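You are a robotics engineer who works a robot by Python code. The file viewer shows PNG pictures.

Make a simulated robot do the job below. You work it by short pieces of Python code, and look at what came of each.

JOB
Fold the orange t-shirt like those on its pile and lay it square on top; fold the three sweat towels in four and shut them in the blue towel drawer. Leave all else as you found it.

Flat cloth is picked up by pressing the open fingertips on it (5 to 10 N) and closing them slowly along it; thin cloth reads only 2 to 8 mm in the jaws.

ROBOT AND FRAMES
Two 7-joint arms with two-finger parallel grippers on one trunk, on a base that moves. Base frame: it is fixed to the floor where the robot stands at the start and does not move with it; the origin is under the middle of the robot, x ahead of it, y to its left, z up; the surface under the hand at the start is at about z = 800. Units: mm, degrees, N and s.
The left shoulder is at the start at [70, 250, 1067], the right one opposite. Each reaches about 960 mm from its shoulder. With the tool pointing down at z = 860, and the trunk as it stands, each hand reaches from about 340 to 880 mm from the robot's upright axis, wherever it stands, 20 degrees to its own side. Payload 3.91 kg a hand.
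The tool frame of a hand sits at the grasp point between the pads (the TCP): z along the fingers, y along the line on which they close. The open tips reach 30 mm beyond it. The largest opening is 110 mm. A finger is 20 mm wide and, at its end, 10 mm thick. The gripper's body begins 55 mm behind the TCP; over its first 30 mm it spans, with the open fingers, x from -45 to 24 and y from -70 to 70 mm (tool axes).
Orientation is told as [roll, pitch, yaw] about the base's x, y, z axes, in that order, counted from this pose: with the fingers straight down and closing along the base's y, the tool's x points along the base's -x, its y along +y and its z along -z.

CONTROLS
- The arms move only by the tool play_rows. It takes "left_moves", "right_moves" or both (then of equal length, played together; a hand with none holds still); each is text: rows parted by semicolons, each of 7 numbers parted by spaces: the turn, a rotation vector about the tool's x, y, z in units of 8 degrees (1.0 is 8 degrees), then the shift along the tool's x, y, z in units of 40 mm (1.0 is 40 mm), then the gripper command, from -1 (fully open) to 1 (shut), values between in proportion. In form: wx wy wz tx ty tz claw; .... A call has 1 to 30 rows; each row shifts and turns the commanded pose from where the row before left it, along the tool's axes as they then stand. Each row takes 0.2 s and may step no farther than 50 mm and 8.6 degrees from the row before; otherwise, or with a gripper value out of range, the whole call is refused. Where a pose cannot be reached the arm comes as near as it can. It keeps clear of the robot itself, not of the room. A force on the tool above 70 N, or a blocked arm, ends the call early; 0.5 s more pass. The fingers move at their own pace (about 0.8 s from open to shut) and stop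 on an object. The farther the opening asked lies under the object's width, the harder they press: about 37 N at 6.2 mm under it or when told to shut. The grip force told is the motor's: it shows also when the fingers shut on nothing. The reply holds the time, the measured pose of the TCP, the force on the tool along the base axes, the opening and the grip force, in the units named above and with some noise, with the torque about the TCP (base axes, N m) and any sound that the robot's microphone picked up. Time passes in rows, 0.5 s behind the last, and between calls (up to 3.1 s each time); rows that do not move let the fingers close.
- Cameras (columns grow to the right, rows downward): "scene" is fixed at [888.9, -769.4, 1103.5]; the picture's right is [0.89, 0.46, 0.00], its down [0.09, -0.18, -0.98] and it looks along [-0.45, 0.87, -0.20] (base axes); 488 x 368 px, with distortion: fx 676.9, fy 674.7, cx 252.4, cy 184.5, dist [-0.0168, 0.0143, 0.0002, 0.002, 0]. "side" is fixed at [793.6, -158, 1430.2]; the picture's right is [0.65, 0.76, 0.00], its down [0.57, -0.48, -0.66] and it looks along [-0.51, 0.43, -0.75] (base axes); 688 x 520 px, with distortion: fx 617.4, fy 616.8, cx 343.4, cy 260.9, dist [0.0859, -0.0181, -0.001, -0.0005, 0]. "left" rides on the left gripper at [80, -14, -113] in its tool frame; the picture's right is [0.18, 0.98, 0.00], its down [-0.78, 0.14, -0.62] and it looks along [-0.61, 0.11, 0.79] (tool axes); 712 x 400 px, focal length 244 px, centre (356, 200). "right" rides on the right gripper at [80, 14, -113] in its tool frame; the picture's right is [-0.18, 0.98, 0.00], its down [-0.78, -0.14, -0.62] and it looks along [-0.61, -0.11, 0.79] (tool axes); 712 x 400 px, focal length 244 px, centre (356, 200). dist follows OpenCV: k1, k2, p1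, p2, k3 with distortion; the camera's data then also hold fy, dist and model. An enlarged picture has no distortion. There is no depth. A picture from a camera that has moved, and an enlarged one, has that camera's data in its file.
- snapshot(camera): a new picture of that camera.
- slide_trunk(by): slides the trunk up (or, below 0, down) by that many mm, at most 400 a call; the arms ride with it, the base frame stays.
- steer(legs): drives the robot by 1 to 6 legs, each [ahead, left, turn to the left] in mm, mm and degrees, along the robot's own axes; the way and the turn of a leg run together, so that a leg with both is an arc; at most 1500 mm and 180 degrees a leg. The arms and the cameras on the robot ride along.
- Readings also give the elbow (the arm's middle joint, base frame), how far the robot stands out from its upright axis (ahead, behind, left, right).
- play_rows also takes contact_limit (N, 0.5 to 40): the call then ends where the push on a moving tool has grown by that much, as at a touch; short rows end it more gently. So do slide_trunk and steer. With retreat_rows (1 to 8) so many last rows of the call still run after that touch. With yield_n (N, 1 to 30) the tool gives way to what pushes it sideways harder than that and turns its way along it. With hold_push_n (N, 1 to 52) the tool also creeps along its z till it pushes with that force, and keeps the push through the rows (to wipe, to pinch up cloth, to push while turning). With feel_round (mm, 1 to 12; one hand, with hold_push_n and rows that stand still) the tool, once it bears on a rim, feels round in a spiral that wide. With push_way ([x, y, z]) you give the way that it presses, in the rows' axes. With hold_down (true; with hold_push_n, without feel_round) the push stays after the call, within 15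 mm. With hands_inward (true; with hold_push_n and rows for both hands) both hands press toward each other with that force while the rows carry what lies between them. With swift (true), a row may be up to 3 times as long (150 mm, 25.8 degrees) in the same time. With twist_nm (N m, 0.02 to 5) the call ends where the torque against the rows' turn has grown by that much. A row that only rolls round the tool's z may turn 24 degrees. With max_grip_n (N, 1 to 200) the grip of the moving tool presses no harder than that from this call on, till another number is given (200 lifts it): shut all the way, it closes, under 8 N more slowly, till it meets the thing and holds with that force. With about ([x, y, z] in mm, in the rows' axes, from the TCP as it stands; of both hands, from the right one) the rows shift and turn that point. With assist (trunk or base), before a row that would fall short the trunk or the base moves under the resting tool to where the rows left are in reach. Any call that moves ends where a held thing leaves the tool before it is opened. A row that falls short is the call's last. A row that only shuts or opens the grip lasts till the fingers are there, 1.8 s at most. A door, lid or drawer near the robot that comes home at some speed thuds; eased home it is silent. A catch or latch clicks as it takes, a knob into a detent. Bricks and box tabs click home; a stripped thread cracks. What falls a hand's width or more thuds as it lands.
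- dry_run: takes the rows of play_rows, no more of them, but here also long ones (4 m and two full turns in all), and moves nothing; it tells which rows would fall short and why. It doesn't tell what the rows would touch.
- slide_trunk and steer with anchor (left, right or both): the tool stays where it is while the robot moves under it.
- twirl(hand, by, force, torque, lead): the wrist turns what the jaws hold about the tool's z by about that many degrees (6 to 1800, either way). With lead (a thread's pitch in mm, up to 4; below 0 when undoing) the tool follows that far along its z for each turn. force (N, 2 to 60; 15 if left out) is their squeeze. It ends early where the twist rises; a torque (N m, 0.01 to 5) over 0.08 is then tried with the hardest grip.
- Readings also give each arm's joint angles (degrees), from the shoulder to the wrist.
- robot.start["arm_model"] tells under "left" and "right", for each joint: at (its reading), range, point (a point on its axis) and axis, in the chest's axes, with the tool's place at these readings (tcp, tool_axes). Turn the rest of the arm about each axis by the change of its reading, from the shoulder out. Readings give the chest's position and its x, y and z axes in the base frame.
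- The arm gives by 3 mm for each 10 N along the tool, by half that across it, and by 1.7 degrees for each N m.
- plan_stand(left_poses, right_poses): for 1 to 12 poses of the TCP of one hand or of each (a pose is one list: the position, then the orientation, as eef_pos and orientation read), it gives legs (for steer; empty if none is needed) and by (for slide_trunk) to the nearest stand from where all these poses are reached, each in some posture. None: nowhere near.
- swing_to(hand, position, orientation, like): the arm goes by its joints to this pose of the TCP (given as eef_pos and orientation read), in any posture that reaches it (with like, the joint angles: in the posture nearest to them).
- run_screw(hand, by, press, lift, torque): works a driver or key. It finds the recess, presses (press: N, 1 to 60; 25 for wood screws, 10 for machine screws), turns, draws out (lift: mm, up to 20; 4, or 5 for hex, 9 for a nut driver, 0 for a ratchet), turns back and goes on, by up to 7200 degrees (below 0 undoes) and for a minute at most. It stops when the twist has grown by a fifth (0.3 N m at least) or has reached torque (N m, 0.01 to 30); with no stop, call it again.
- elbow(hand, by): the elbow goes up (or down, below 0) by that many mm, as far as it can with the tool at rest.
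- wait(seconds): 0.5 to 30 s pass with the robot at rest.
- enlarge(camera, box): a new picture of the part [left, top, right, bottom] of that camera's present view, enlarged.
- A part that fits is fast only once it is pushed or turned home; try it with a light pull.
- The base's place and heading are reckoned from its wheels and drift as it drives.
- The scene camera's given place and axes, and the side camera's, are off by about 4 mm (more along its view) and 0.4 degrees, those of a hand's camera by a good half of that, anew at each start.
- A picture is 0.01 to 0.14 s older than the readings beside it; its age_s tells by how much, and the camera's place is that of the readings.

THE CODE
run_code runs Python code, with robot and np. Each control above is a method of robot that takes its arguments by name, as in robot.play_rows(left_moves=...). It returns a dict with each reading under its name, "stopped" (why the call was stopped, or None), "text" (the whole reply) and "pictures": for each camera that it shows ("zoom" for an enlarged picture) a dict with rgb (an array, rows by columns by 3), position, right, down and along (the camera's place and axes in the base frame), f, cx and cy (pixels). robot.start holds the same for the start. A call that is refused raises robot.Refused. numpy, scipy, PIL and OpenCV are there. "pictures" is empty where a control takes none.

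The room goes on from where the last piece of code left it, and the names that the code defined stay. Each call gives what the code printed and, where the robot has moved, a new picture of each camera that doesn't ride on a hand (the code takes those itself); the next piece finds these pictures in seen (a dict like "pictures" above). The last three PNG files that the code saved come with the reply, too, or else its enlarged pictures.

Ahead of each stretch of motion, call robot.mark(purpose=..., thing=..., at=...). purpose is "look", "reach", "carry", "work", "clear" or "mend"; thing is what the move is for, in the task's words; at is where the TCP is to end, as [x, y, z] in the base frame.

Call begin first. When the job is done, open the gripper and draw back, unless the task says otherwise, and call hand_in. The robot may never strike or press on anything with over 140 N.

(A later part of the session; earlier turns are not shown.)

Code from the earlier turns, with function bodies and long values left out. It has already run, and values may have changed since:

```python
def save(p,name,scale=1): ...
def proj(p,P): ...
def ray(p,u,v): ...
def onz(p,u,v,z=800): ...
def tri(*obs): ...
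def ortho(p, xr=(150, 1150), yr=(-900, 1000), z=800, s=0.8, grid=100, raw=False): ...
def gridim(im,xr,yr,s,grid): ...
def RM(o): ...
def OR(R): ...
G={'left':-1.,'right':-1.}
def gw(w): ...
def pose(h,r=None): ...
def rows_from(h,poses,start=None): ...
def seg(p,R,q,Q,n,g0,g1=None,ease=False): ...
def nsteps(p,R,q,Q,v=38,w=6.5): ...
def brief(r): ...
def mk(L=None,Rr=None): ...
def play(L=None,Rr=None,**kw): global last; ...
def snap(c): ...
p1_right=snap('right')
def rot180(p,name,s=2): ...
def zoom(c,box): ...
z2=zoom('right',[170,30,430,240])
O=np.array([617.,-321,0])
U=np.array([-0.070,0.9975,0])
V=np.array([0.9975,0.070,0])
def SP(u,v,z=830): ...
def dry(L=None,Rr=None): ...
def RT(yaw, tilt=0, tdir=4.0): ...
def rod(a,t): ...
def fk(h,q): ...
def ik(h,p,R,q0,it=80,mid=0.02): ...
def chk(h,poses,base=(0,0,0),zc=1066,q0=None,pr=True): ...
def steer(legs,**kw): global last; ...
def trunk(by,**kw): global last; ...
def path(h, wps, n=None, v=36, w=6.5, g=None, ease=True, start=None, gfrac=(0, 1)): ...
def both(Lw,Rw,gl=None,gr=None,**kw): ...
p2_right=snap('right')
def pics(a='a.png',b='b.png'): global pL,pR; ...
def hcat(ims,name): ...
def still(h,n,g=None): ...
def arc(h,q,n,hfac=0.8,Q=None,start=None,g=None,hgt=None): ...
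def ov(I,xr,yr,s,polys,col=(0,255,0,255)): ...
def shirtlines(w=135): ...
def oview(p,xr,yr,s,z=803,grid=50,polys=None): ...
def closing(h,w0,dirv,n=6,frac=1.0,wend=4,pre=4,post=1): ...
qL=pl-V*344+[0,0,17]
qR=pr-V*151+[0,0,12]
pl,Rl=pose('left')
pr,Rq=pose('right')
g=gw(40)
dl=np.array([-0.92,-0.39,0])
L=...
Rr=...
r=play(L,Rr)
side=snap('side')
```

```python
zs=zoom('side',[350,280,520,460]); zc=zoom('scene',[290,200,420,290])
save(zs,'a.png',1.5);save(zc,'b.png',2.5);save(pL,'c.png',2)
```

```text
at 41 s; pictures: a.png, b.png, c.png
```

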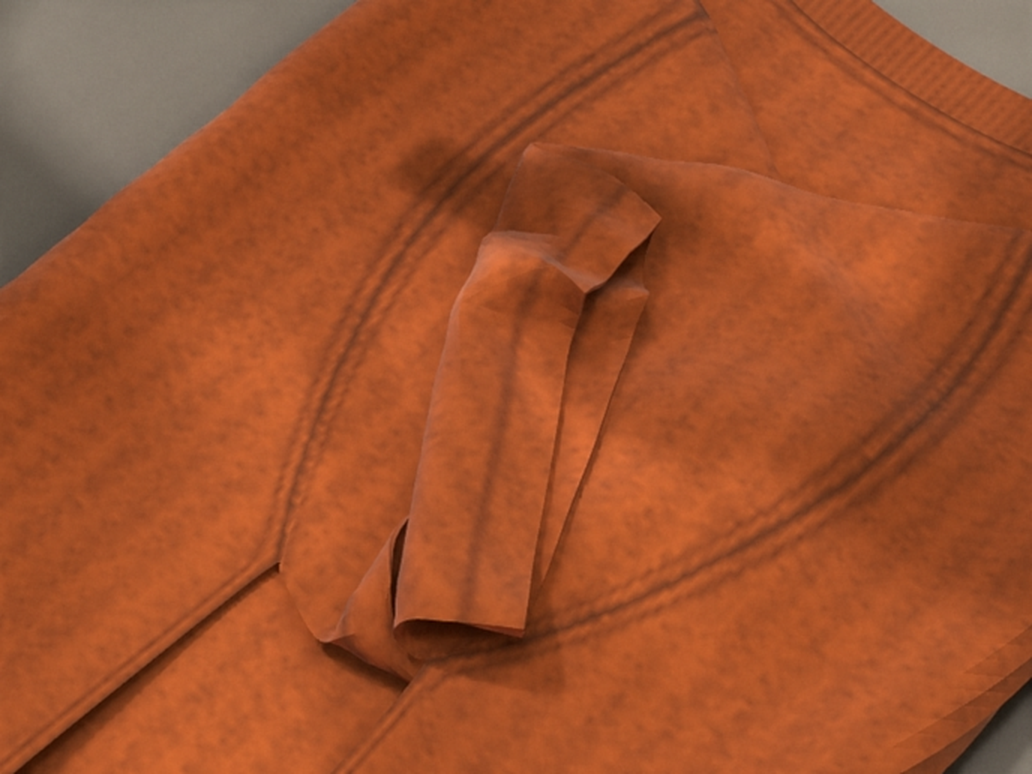

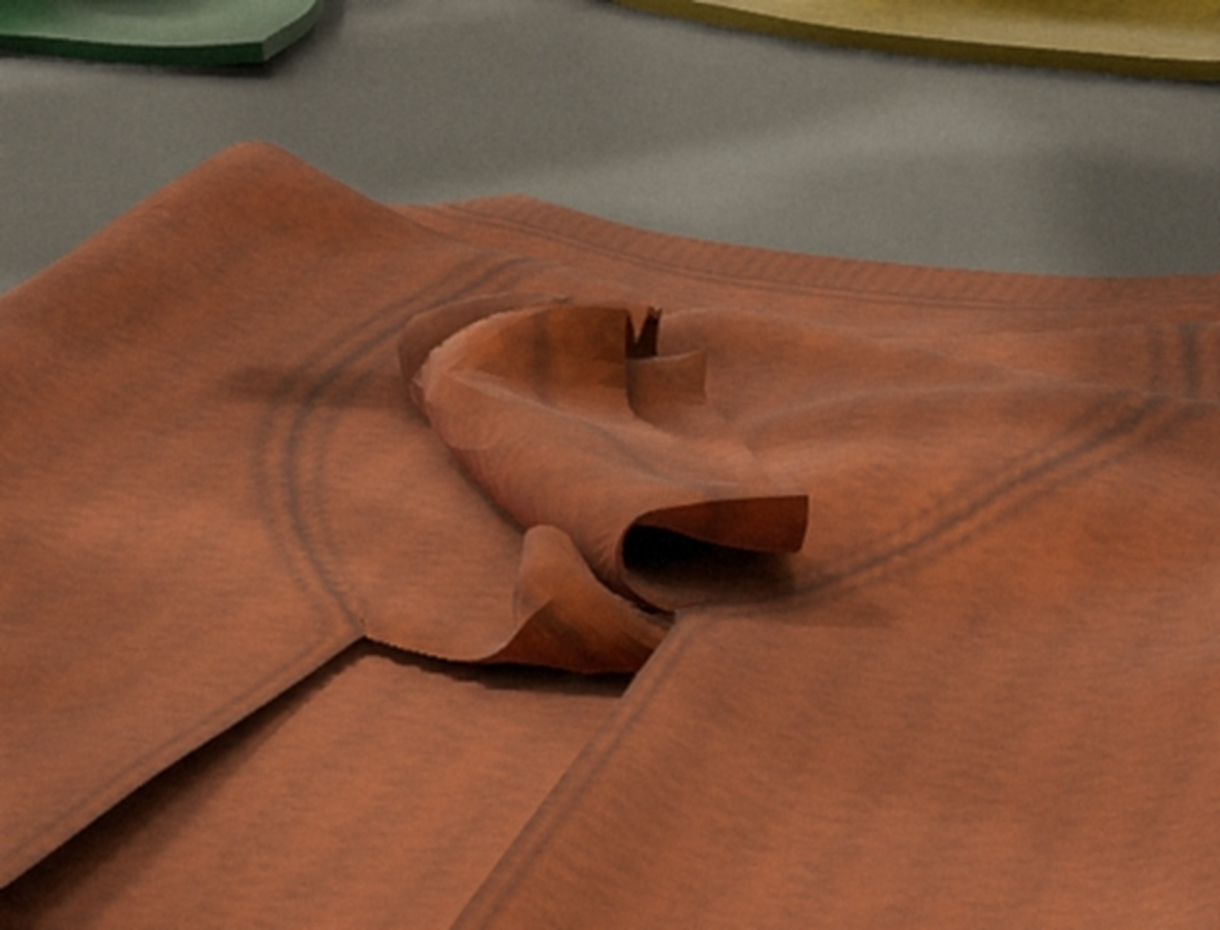

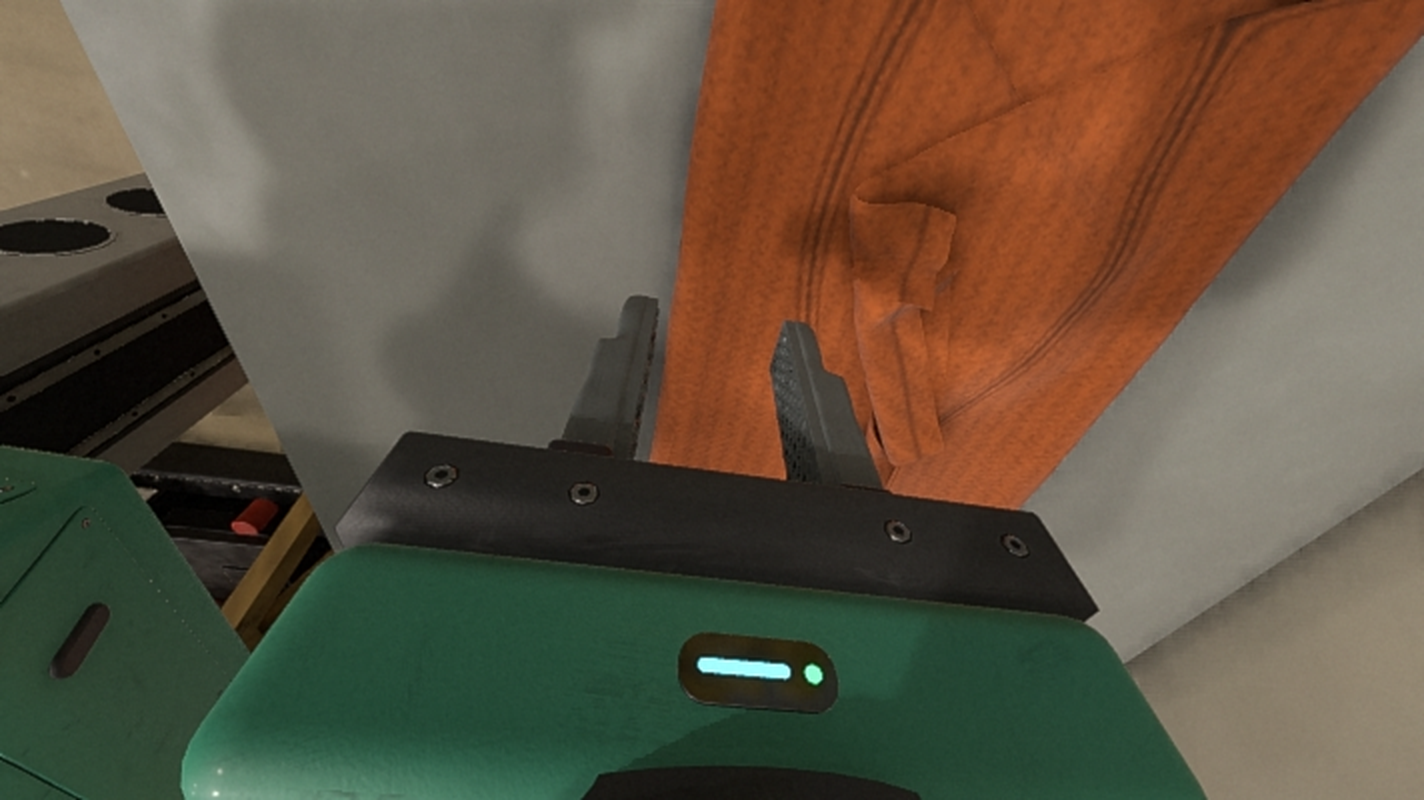

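```python
oview(pR,(440,800),(-380,-200),3,z=806,grid=20,polys=shirtlines()).save('a.png')
for yl in [4,-176]:
    print(yl)
    _,q=chk('left',[(np.array([600,50,950.]),RT((yl-86)/2)),(SP(15,95),RT(yl,-6,94)),(SP(250,95,1090),RT(yl))],(85,-80,0))
    chk('left',[(SP(440,95,1090),RT(yl)),(SP(640,95,850),RT(yl,15,-86))],(70,110,0),q0=q)
_,q=chk('right',[(SP(15,-95),RT(4)),(SP(250,-95,1090),RT(4))],(85,-80,0))
chk('right',[(SP(440,-95,1090),RT(4)),(SP(640,-95,850),RT(4,15,-86))],(70,110,0),q0=q)
for yl in [4,-176]:
  for half in [85,95,105]:
    L=[(np.array([600,50,950.]),RT((yl-86)/2),0),(SP(15,half,880),RT(yl),0),(SP(15,half),RT(yl),0)]
    Rr=[(SP(15,-half,900),RT(50),0),(SP(15,-half,880),RT(4),0),(SP(15,-half),RT(4),0)]
    print(yl,half,dry(L,Rr))
```

```text
4
   l [600.  50. 950.] q [ 112   37 -106  111  106  -82   30] err 0 0 margin 33 j4 elbow [ 463.  391. 1188.]
   l [ 711. -299.  830.] q [  91  -15 -101   50  101  -76   68] err 0 0 margin 8 j2 elbow [ 534.   43. 1069.]
   l [ 694.  -65. 1090.] q [ 119   14 -102   77  119  -92   65] err 0 0 margin 23 j6 elbow [ 497.  248. 1256.]
   l [ 681.  125. 1090.] q [ 121   14 -105   77  121  -91   63] err 0 0 margin 24 j6 elbow [ 478.  434. 1266.]
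   l [667. 324. 850.] q [ 103   47 -114  100  107  -63   51] err 0 0 margin 33 j3 elbow [ 420.  637. 1127.]
-176
   l [600.  50. 950.] q [ 109   37 -102  111  104  -85  -59] err 0 0 margin 30 j6 elbow [ 467.  395. 1171.]
   l [ 711. -299.  830.] q [  88  -15  -96   50   95  -79 -112] err 0 0 margin 8 j2 elbow [ 534.   45. 1053.]
   l [ 694.  -65. 1090.] q [ 118   14 -101   77  118  -93 -115] err 0 0 margin 22 j6 elbow [ 500.  249. 1251.]
   l [ 681.  125. 1090.] q [ 121   14 -105   77  121  -91 -116] err 0 0 margin 24 j6 elbow [ 479.  435. 1264.]
   l [667. 324. 850.] q [ 103   47 -113  100  106  -63 -129] err 0 0 margin 34 j3 elbow [ 420.  637. 1125.]
   r [ 521. -313.  830.] q [ 110   53 -122  129   90  -70   69] err 0 0 margin 15 j4 elbow [ 398. -639. 1145.]
   r [ 505.  -78. 1090.] q [128  19 -97 108 126 -85  81] err 0 0 margin 30 j6 elbow [ 459. -445. 1299.]
   r [ 491.  111. 1090.] q [127  19 -97 108 126 -85  81] err 0 0 margin 30 j6 elbow [ 444. -256. 1299.]
   r [477. 311. 850.] q [  98  -18 -102   83  102  -91   95] err 0 0 margin 5 j2 elbow [5.090e+02 1.000e+00 1.118e+03]
4 85 every row is in reach
4 95 every row is in reach
4 105 every row is in reach
-176 85 every row is in reach
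-176 95 every row is in reach
-176 105 every row is in reach
at 41 s; pictures: scene, side, a.png
```

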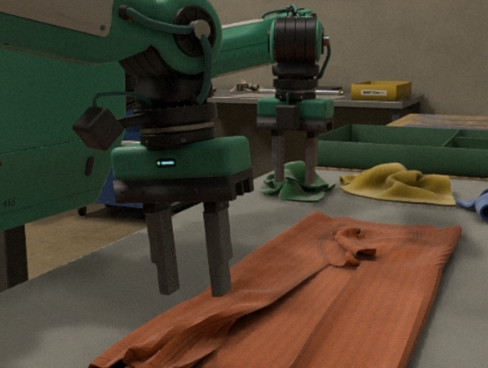

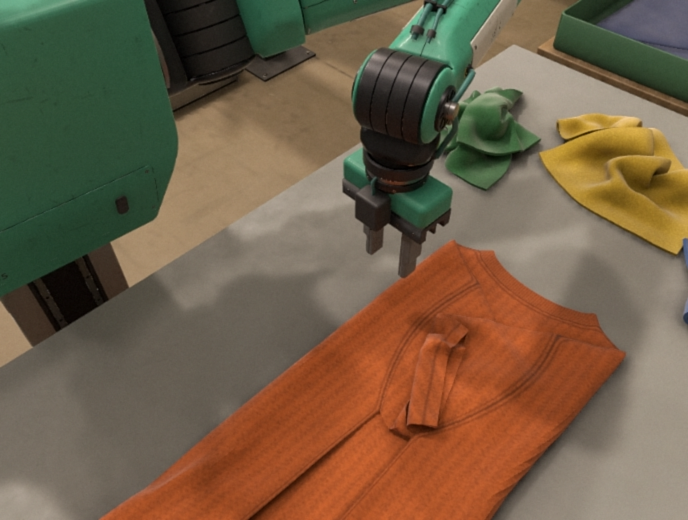

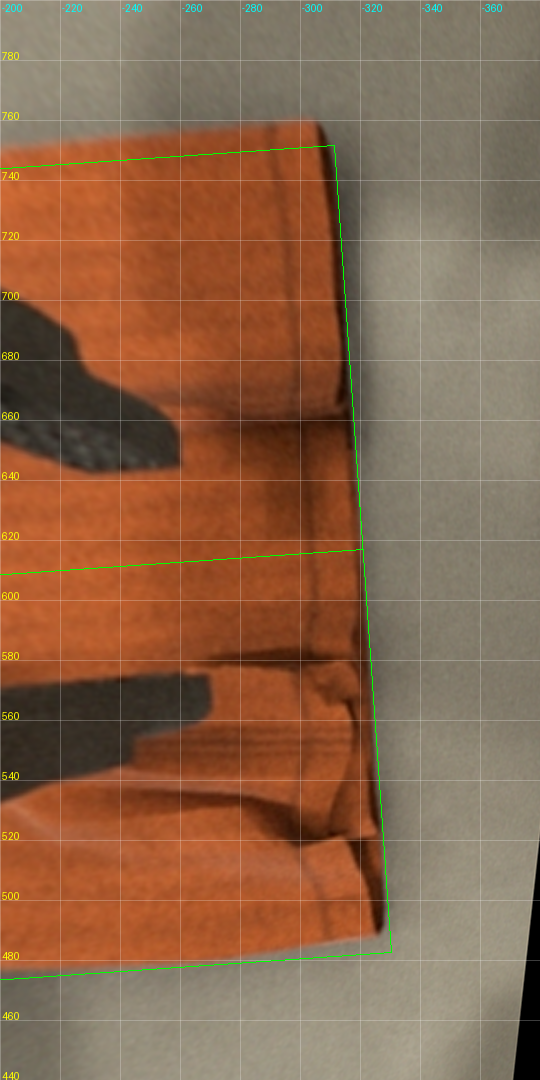

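```python
robot.mark(purpose='reach',thing='orange t-shirt, hem',at=[535,-311,835])
L,Rr=both([(np.array([640,-20,950.]),RT(-125)),(np.array([720,-298,885.]),RT(-176,6,94))],[(np.array([540,-312,915.]),RT(30,3,94)),(np.array([535,-311,885.]),RT(4,6,94))],gw(46),gw(46))
print(len(L),dry(L,Rr))
r=play(L,Rr); print(brief(r))
pics(None,None)
hcat([oview(pL,(640,800),(-380,-220),3.5,z=803,grid=20,polys=shirtlines()),oview(pR,(460,620),(-380,-220),3.5,z=803,grid=20,polys=shirtlines())],'a.png')
save(pR,'b.png',2)
```

```text
18 every row is in reach
t=45.2 stop=None
 l p=[ 720.2 -298.7  882.9] o=[  -6.2    0.3 -176.1] F=[-0.1 -0.2 -0.3] w=46.1 gf=0.0 q=[  90  -23  -89   37   87  -96 -116]
 r p=[ 535.5 -311.6  884.5] o=[6.  0.2 4. ] F=[-0.1 -0.2  0.3] w=46.4 gf=0.0 q=[ 118   54 -122  127  101  -69   62]
at 45 s; pictures: scene, side, a.png, b.png
```

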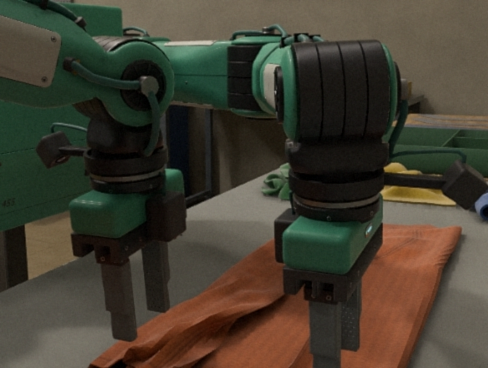

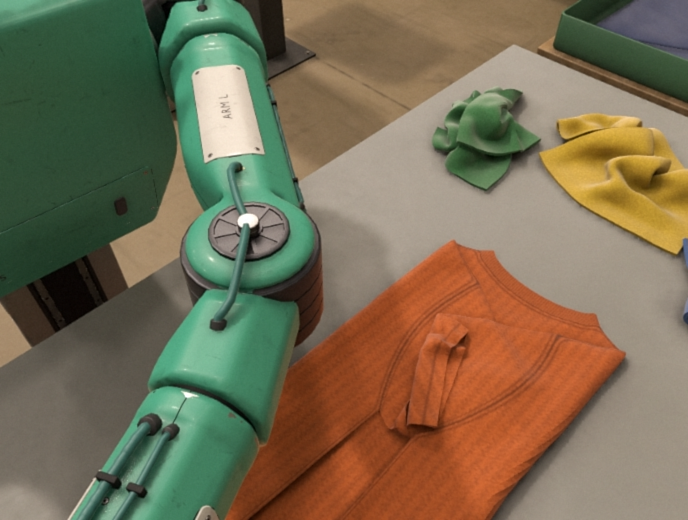

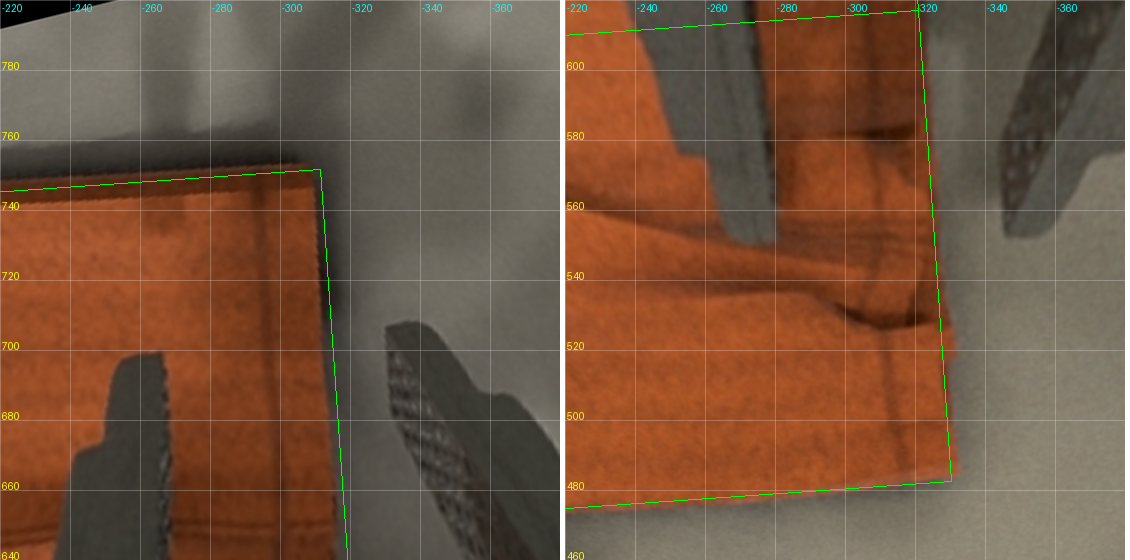

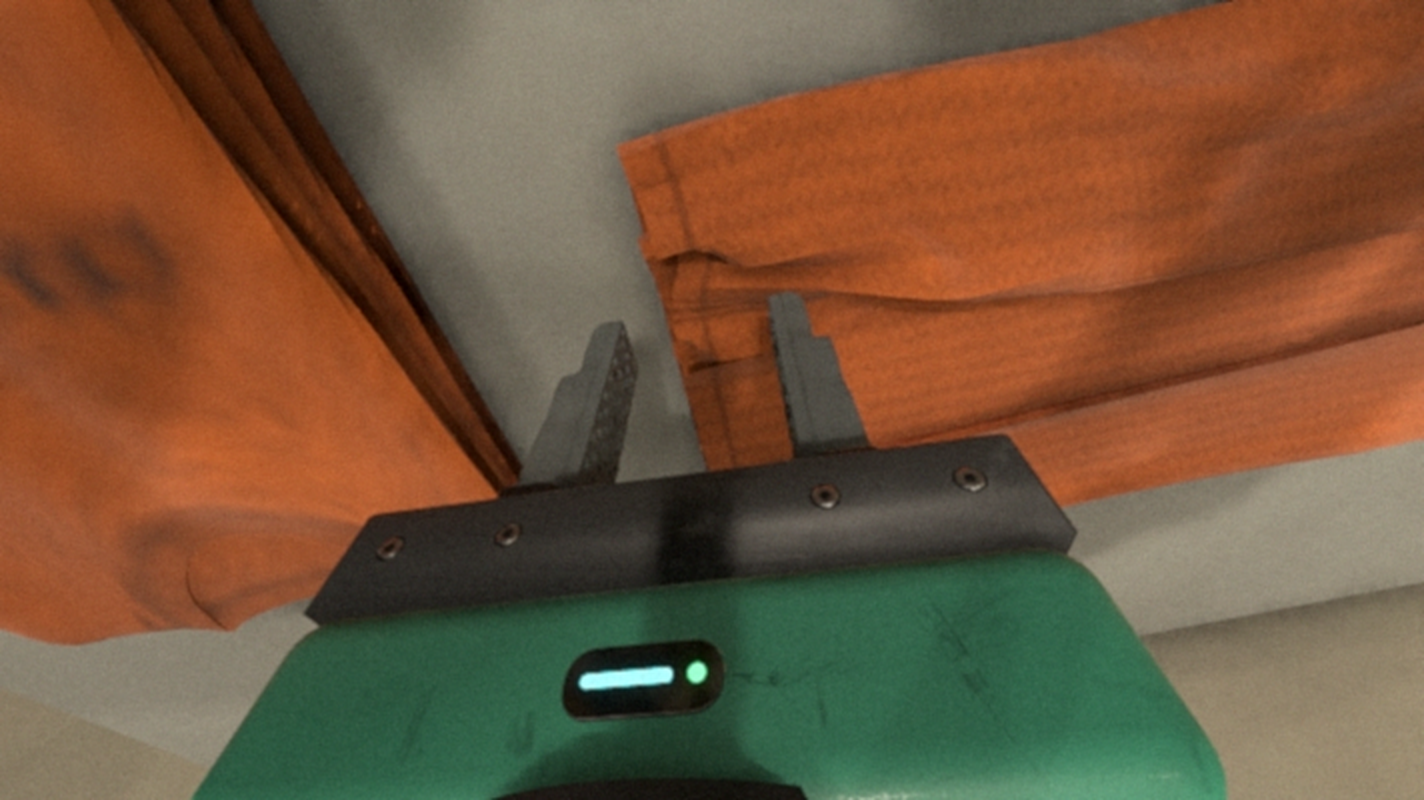

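```python
L,Rr=both([(np.array([720,-298.5,837.]),RT(-176,6,94))],[(np.array([535,-314,834.]),RT(4,6,94))],v=16)
print(dry(L,Rr))
r=play(L,Rr); print(brief(r))
robot.mark(purpose='work',thing='orange t-shirt, pinch hem',at=[534,-294,830])
r=play(closing('left',46,U,wend=6),closing('right',46,U,wend=6),hold_push_n=7); print(brief(r))
pics(None,None)
save(zoom('left',[250,70,490,230]),'a.png',2);save(zoom('right',[230,70,470,230]),'b.png',2)
```

```text
left hand would fall short: row 4 (row 4: joint 2 at its end (1 is at the shoulder); short by 10.0 mm and 0.0 degrees; the last pose is in reach with the trunk moved by -50.0 mm; with assist the robot looks for a place from which the rows are in reach)
t=47.2 stop=None
 l p=[ 719.8 -296.4  847.5] o=[  -6.1    0.  -175.9] F=[ 0.2 -0.3 -0.2] w=46.1 gf=0.1 q=[  86  -22  -88   37   82  -95 -116]
 r p=[ 535.2 -312.9  834.7] o=[6.  0.2 4. ] F=[ 0.2 -0.1  0.3] w=46.4 gf=0.0 q=[ 114   54 -125  126   95  -64   63]
t=54.6 stop=None
 l p=[ 717.4 -274.4  832.1] o=[  -6.     0.3 -176. ] F=[-0.8 -0.3  6.4] w=3.8 gf=8.4 q=[  85  -18  -88   44   81  -94 -114]
 r p=[ 533.8 -292.8  829.9] o=[5.9 0.  4.2] F=[-0.2 -0.8  6.9] w=4.2 gf=37.6 q=[ 112   50 -124  126   94  -63   66]
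at 55 s; pictures: scene, side, a.png, b.png
```

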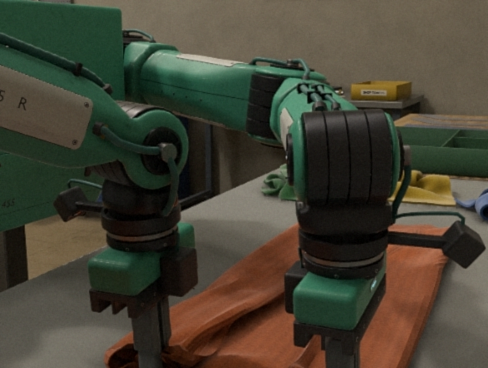

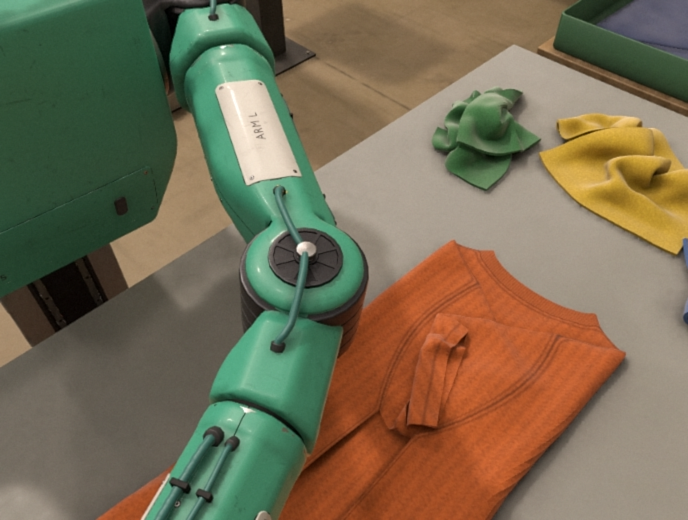

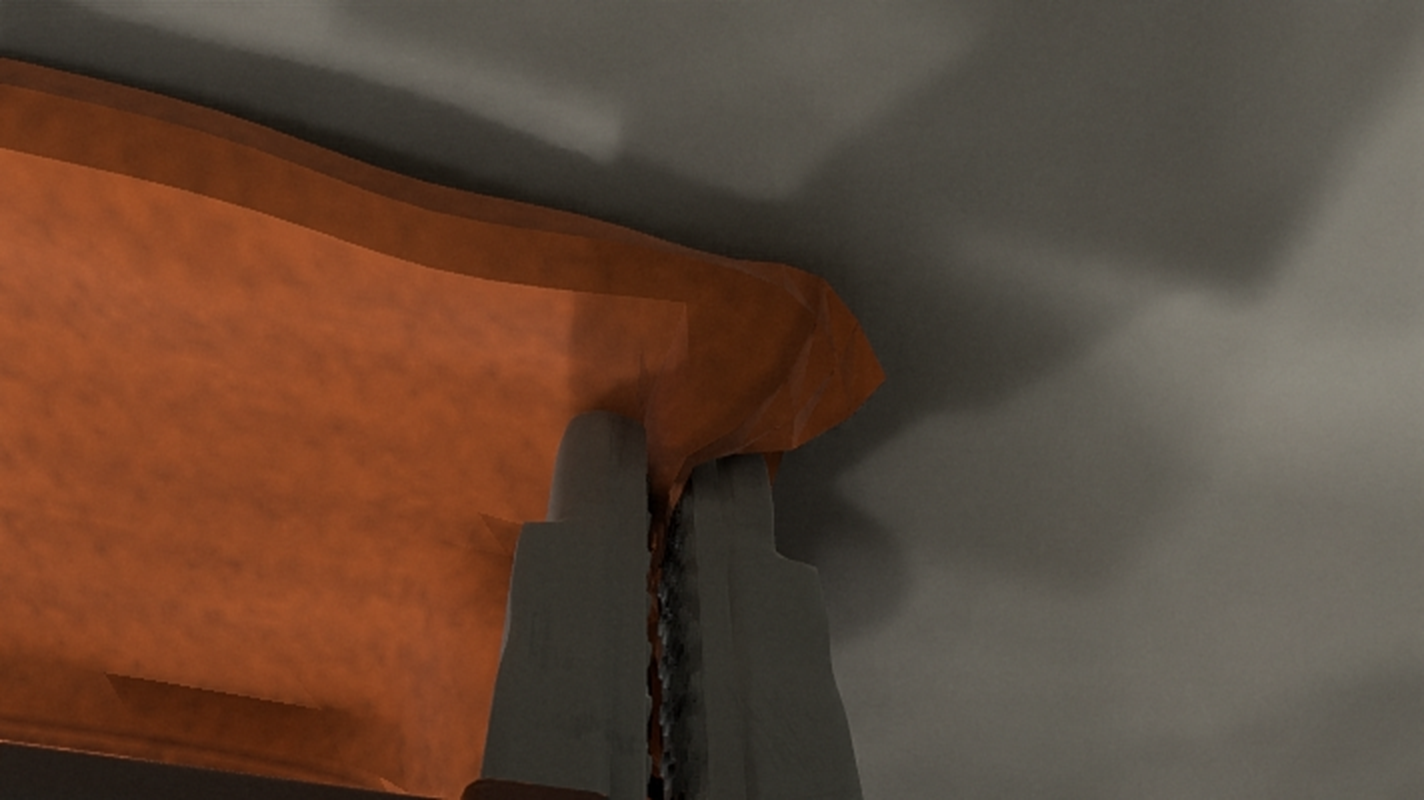

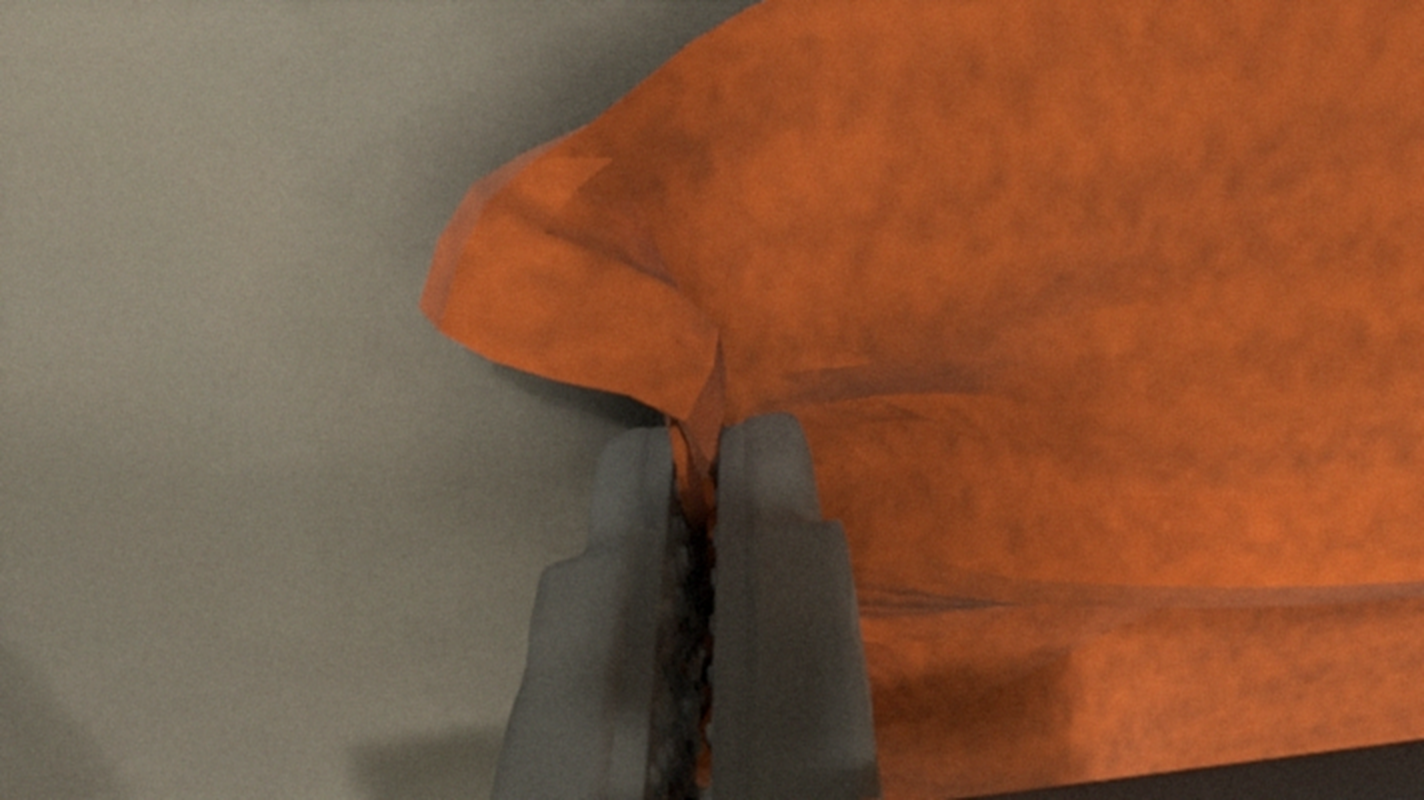

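```python
def splay(L=None,Rr=None,**kw):
    t=dry(L,Rr)
    if 'every row is in reach' not in t:
        raise RuntimeError(t)
    r=play(L,Rr,**kw); print(brief(r))
    for ln in r['text'].split('\n'):
        if any(k in ln.lower() for k in ['sound','heard','short','slip','left the','thud','click']): print('  !!',ln)
    return r
pl,Rl=pose('left');pr,Rq=pose('right'); hemL,hemR=pl.copy(),pr.copy()
robot.mark(purpose='work',thing='orange t-shirt, fold in half',at=list(pl+U*50+[0,0,100]))
L,Rr=both([(pl+U*10+[0,0,35],Rl),(pl+U*50+[0,0,105],RT(-176,0,94))],[(pr+U*10+[0,0,35],Rq),(pr+U*50+[0,0,105],RT(4,0,94))],v=20)
splay(L,Rr)
pics(); save(zoom('scene',[60,220,460,368]),'c.png',2.5)
```

```text
t=57.2 stop=None
 l p=[ 715.8 -224.   932.6] o=[  -0.2   -0.4 -175.9] F=[-0.4 -0.4  0. ] w=3.8 gf=7.8 q=[  90   -6  -80   61   86  -99 -109]
 r p=[ 530.2 -242.4  932.3] o=[ 0.3 -0.1  3.9] F=[ 0.3  0.2 -0.3] w=4.2 gf=36.5 q=[ 122   41 -116  126  107  -73   72]
at 59 s; pictures: scene, side, a.png, b.png, c.png
```

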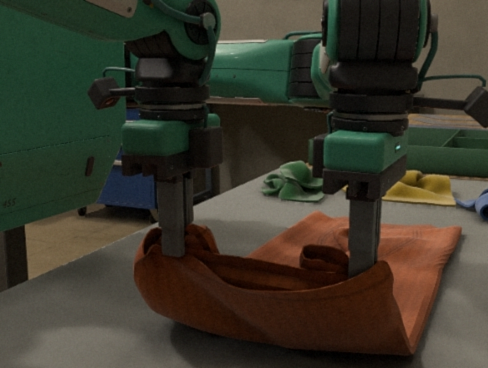

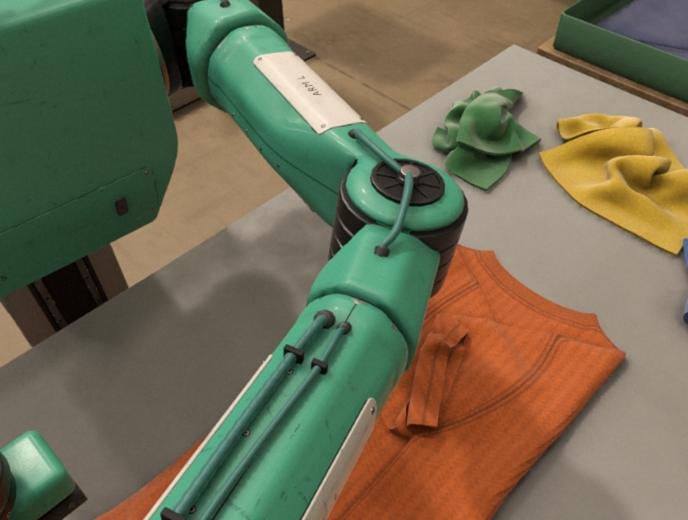

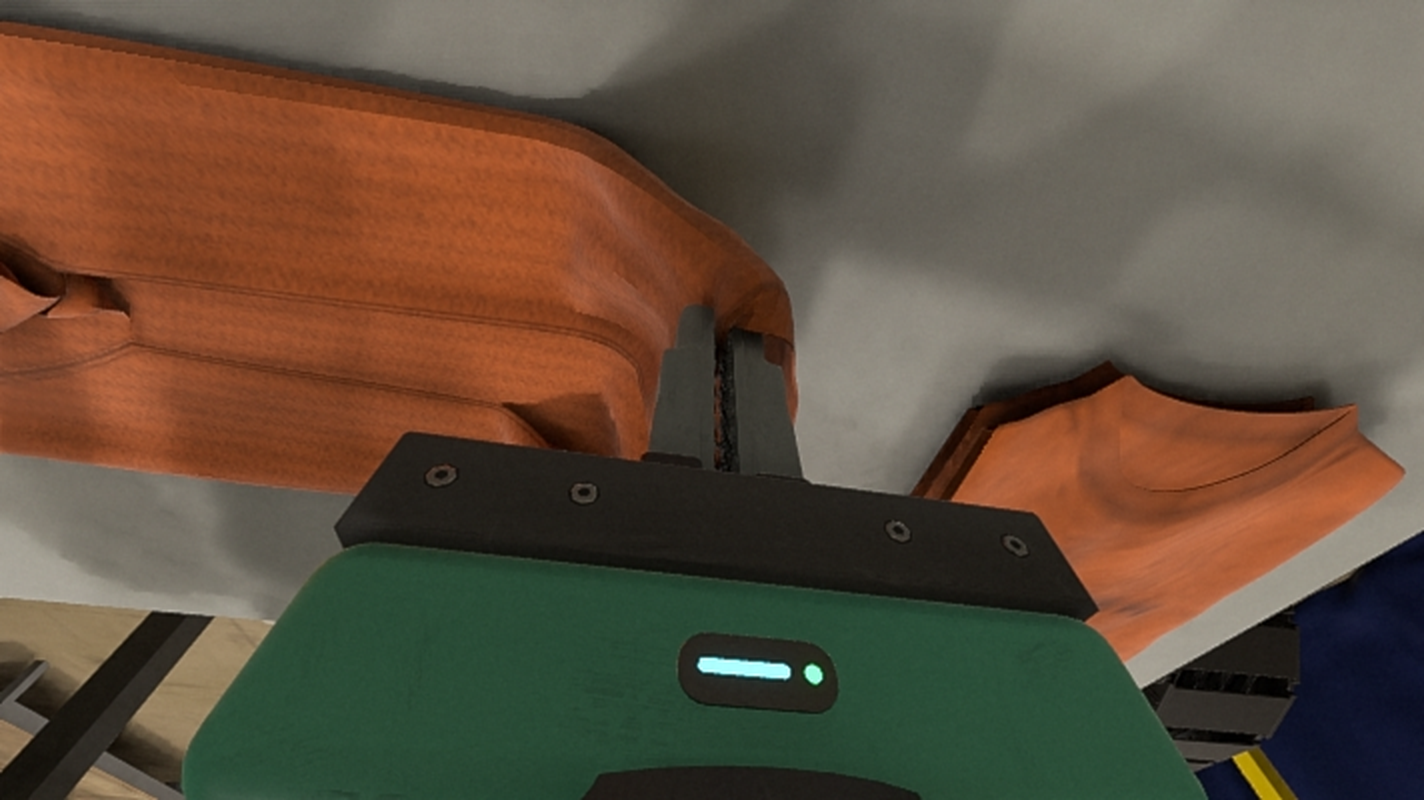

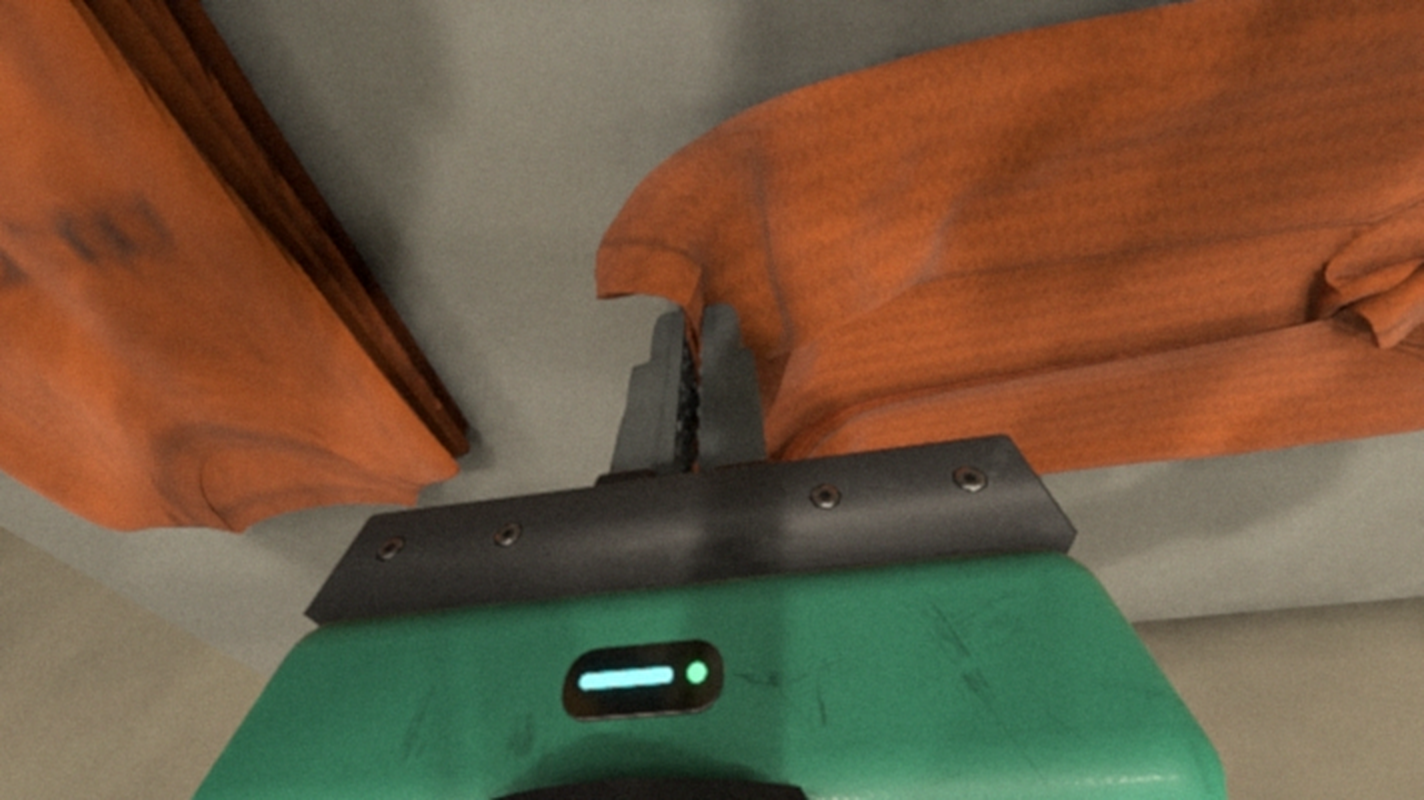

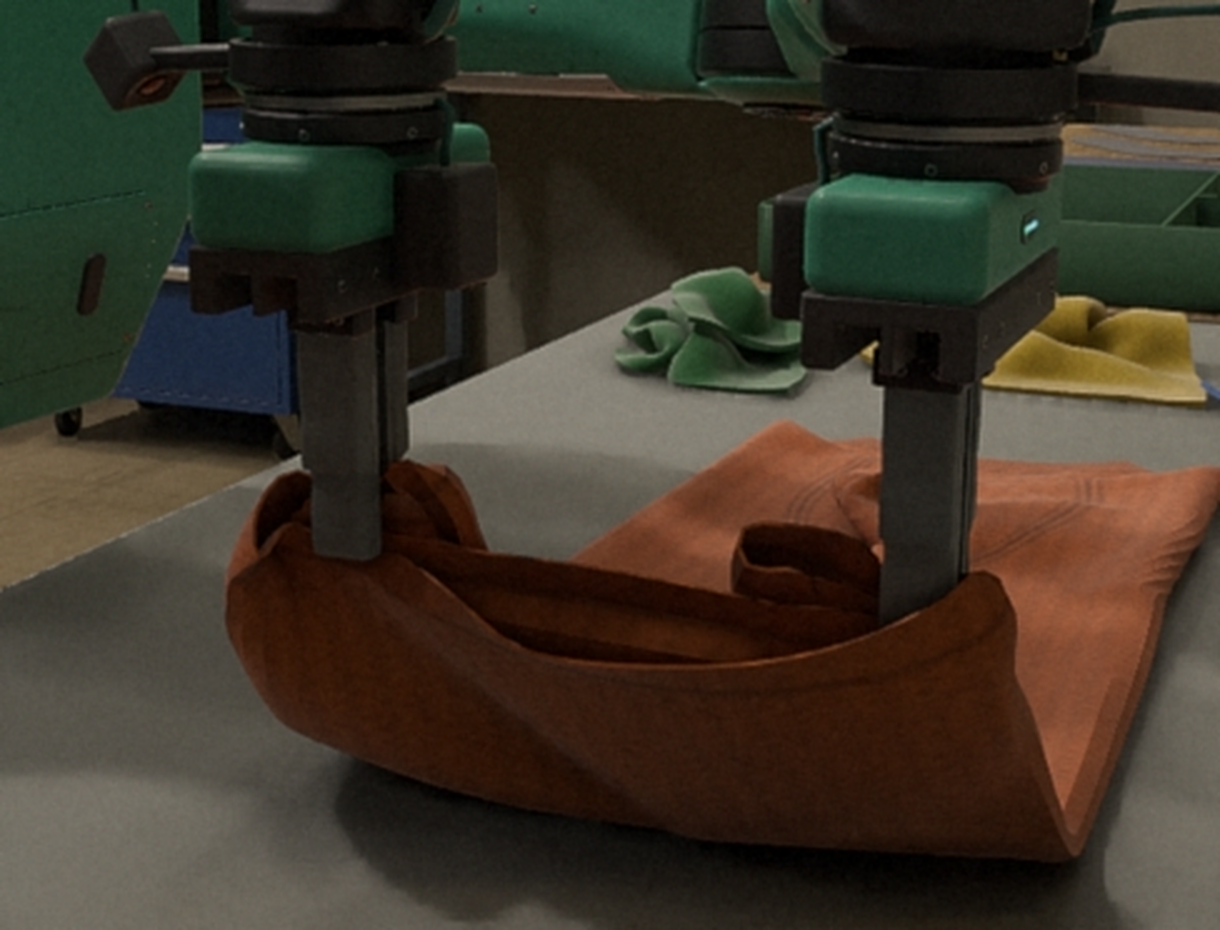

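```python
def uv(p): d=np.array(p,float)-O; return d@U,d@V
pl,Rl=pose('left');pr,Rq=pose('right'); print(uv(hemL),uv(hemR))
vL=uv(hemL)[1]; vR=uv(hemR)[1]
L,Rr=both([(SP(160,vL,1018),Rl),(SP(250,vL,1066),Rl)],[(SP(160,vR,1016),Rq),(SP(250,vR,1064),Rq)],v=26)
robot.mark(purpose='work',thing='orange t-shirt, fold in half',at=list(SP(652,vL,852)))
splay(L,Rr)
r=steer([[-14,200,0]]); print(brief(r),r['robot x, y, heading'])
L,Rr=both([(SP(540,vL,1010),RT(-176,4,-86)),(SP(615,vL,925),RT(-176,8,-86)),(SP(650,vL,856),RT(-176,10,-86))],[(SP(540,vR,1008),RT(4,4,-86)),(SP(615,vR,923),RT(4,8,-86)),(SP(650,vR,854),RT(4,10,-86))],v=24)
splay(L,Rr)
pics(None,None);side=snap('side')
save(pL,'a.png',2);save(pR,'b.png',2)
oview(side,(350,850),(-100,450),1.8,z=808,polys=shirtlines()+[[SP(340,-140),SP(340,140)]]).save('c.png')
```

```text
(np.float64(39.45550000000003), np.float64(103.41099999999999)) (np.float64(33.95349999999999), np.float64(-81.01800000000004))
t=61.9 stop=None
 l p=[ 701.4  -63.6 1065.9] o=[-1.000e-01 -5.000e-01 -1.759e+02] F=[ 0.  -0.1  0.3] w=3.8 gf=7.9 q=[ 105   16  -84   78  103 -103 -111]
 r p=[ 518.7  -76.6 1063.8] o=[ 0.3 -0.1  3.8] F=[ 0.3  0.1 -0.5] w=4.2 gf=36.7 q=[ 129   18 -102  109  125  -80   80]
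t=63.9 stop=None
 l p=[ 688.4  130.8 1066.1] o=[   0.    -0.4 -175.7] F=[0.  0.  0.2] w=3.8 gf=7.5 q=[ 105   16  -84   78  103 -103 -111]
 r p=[ 505.3  117.6 1063.7] o=[ 0.2 -0.1  4. ] F=[ 0.3  0.3 -0.3] w=4.2 gf=37.1 q=[ 129   18 -102  109  125  -80   80] [72.4, 111.7, 0.1]
t=67.8 stop=None
 l p=[675.3 333.6 855.7] o=[ 9.90e+00  1.00e-01 -1.76e+02] F=[-1.1  0.3  0.6] w=3.8 gf=7.9 q=[  86   48  -87   99   92  -82 -125]
 r p=[490.8 320.4 854. ] o=[-9.8  0.1  4.1] F=[ 0.3 -0.4  0. ] w=4.2 gf=37.0 q=[ 109  -19 -111   84  113  -76   90]
at 68 s; pictures: scene, side, a.png, b.png, c.png
```

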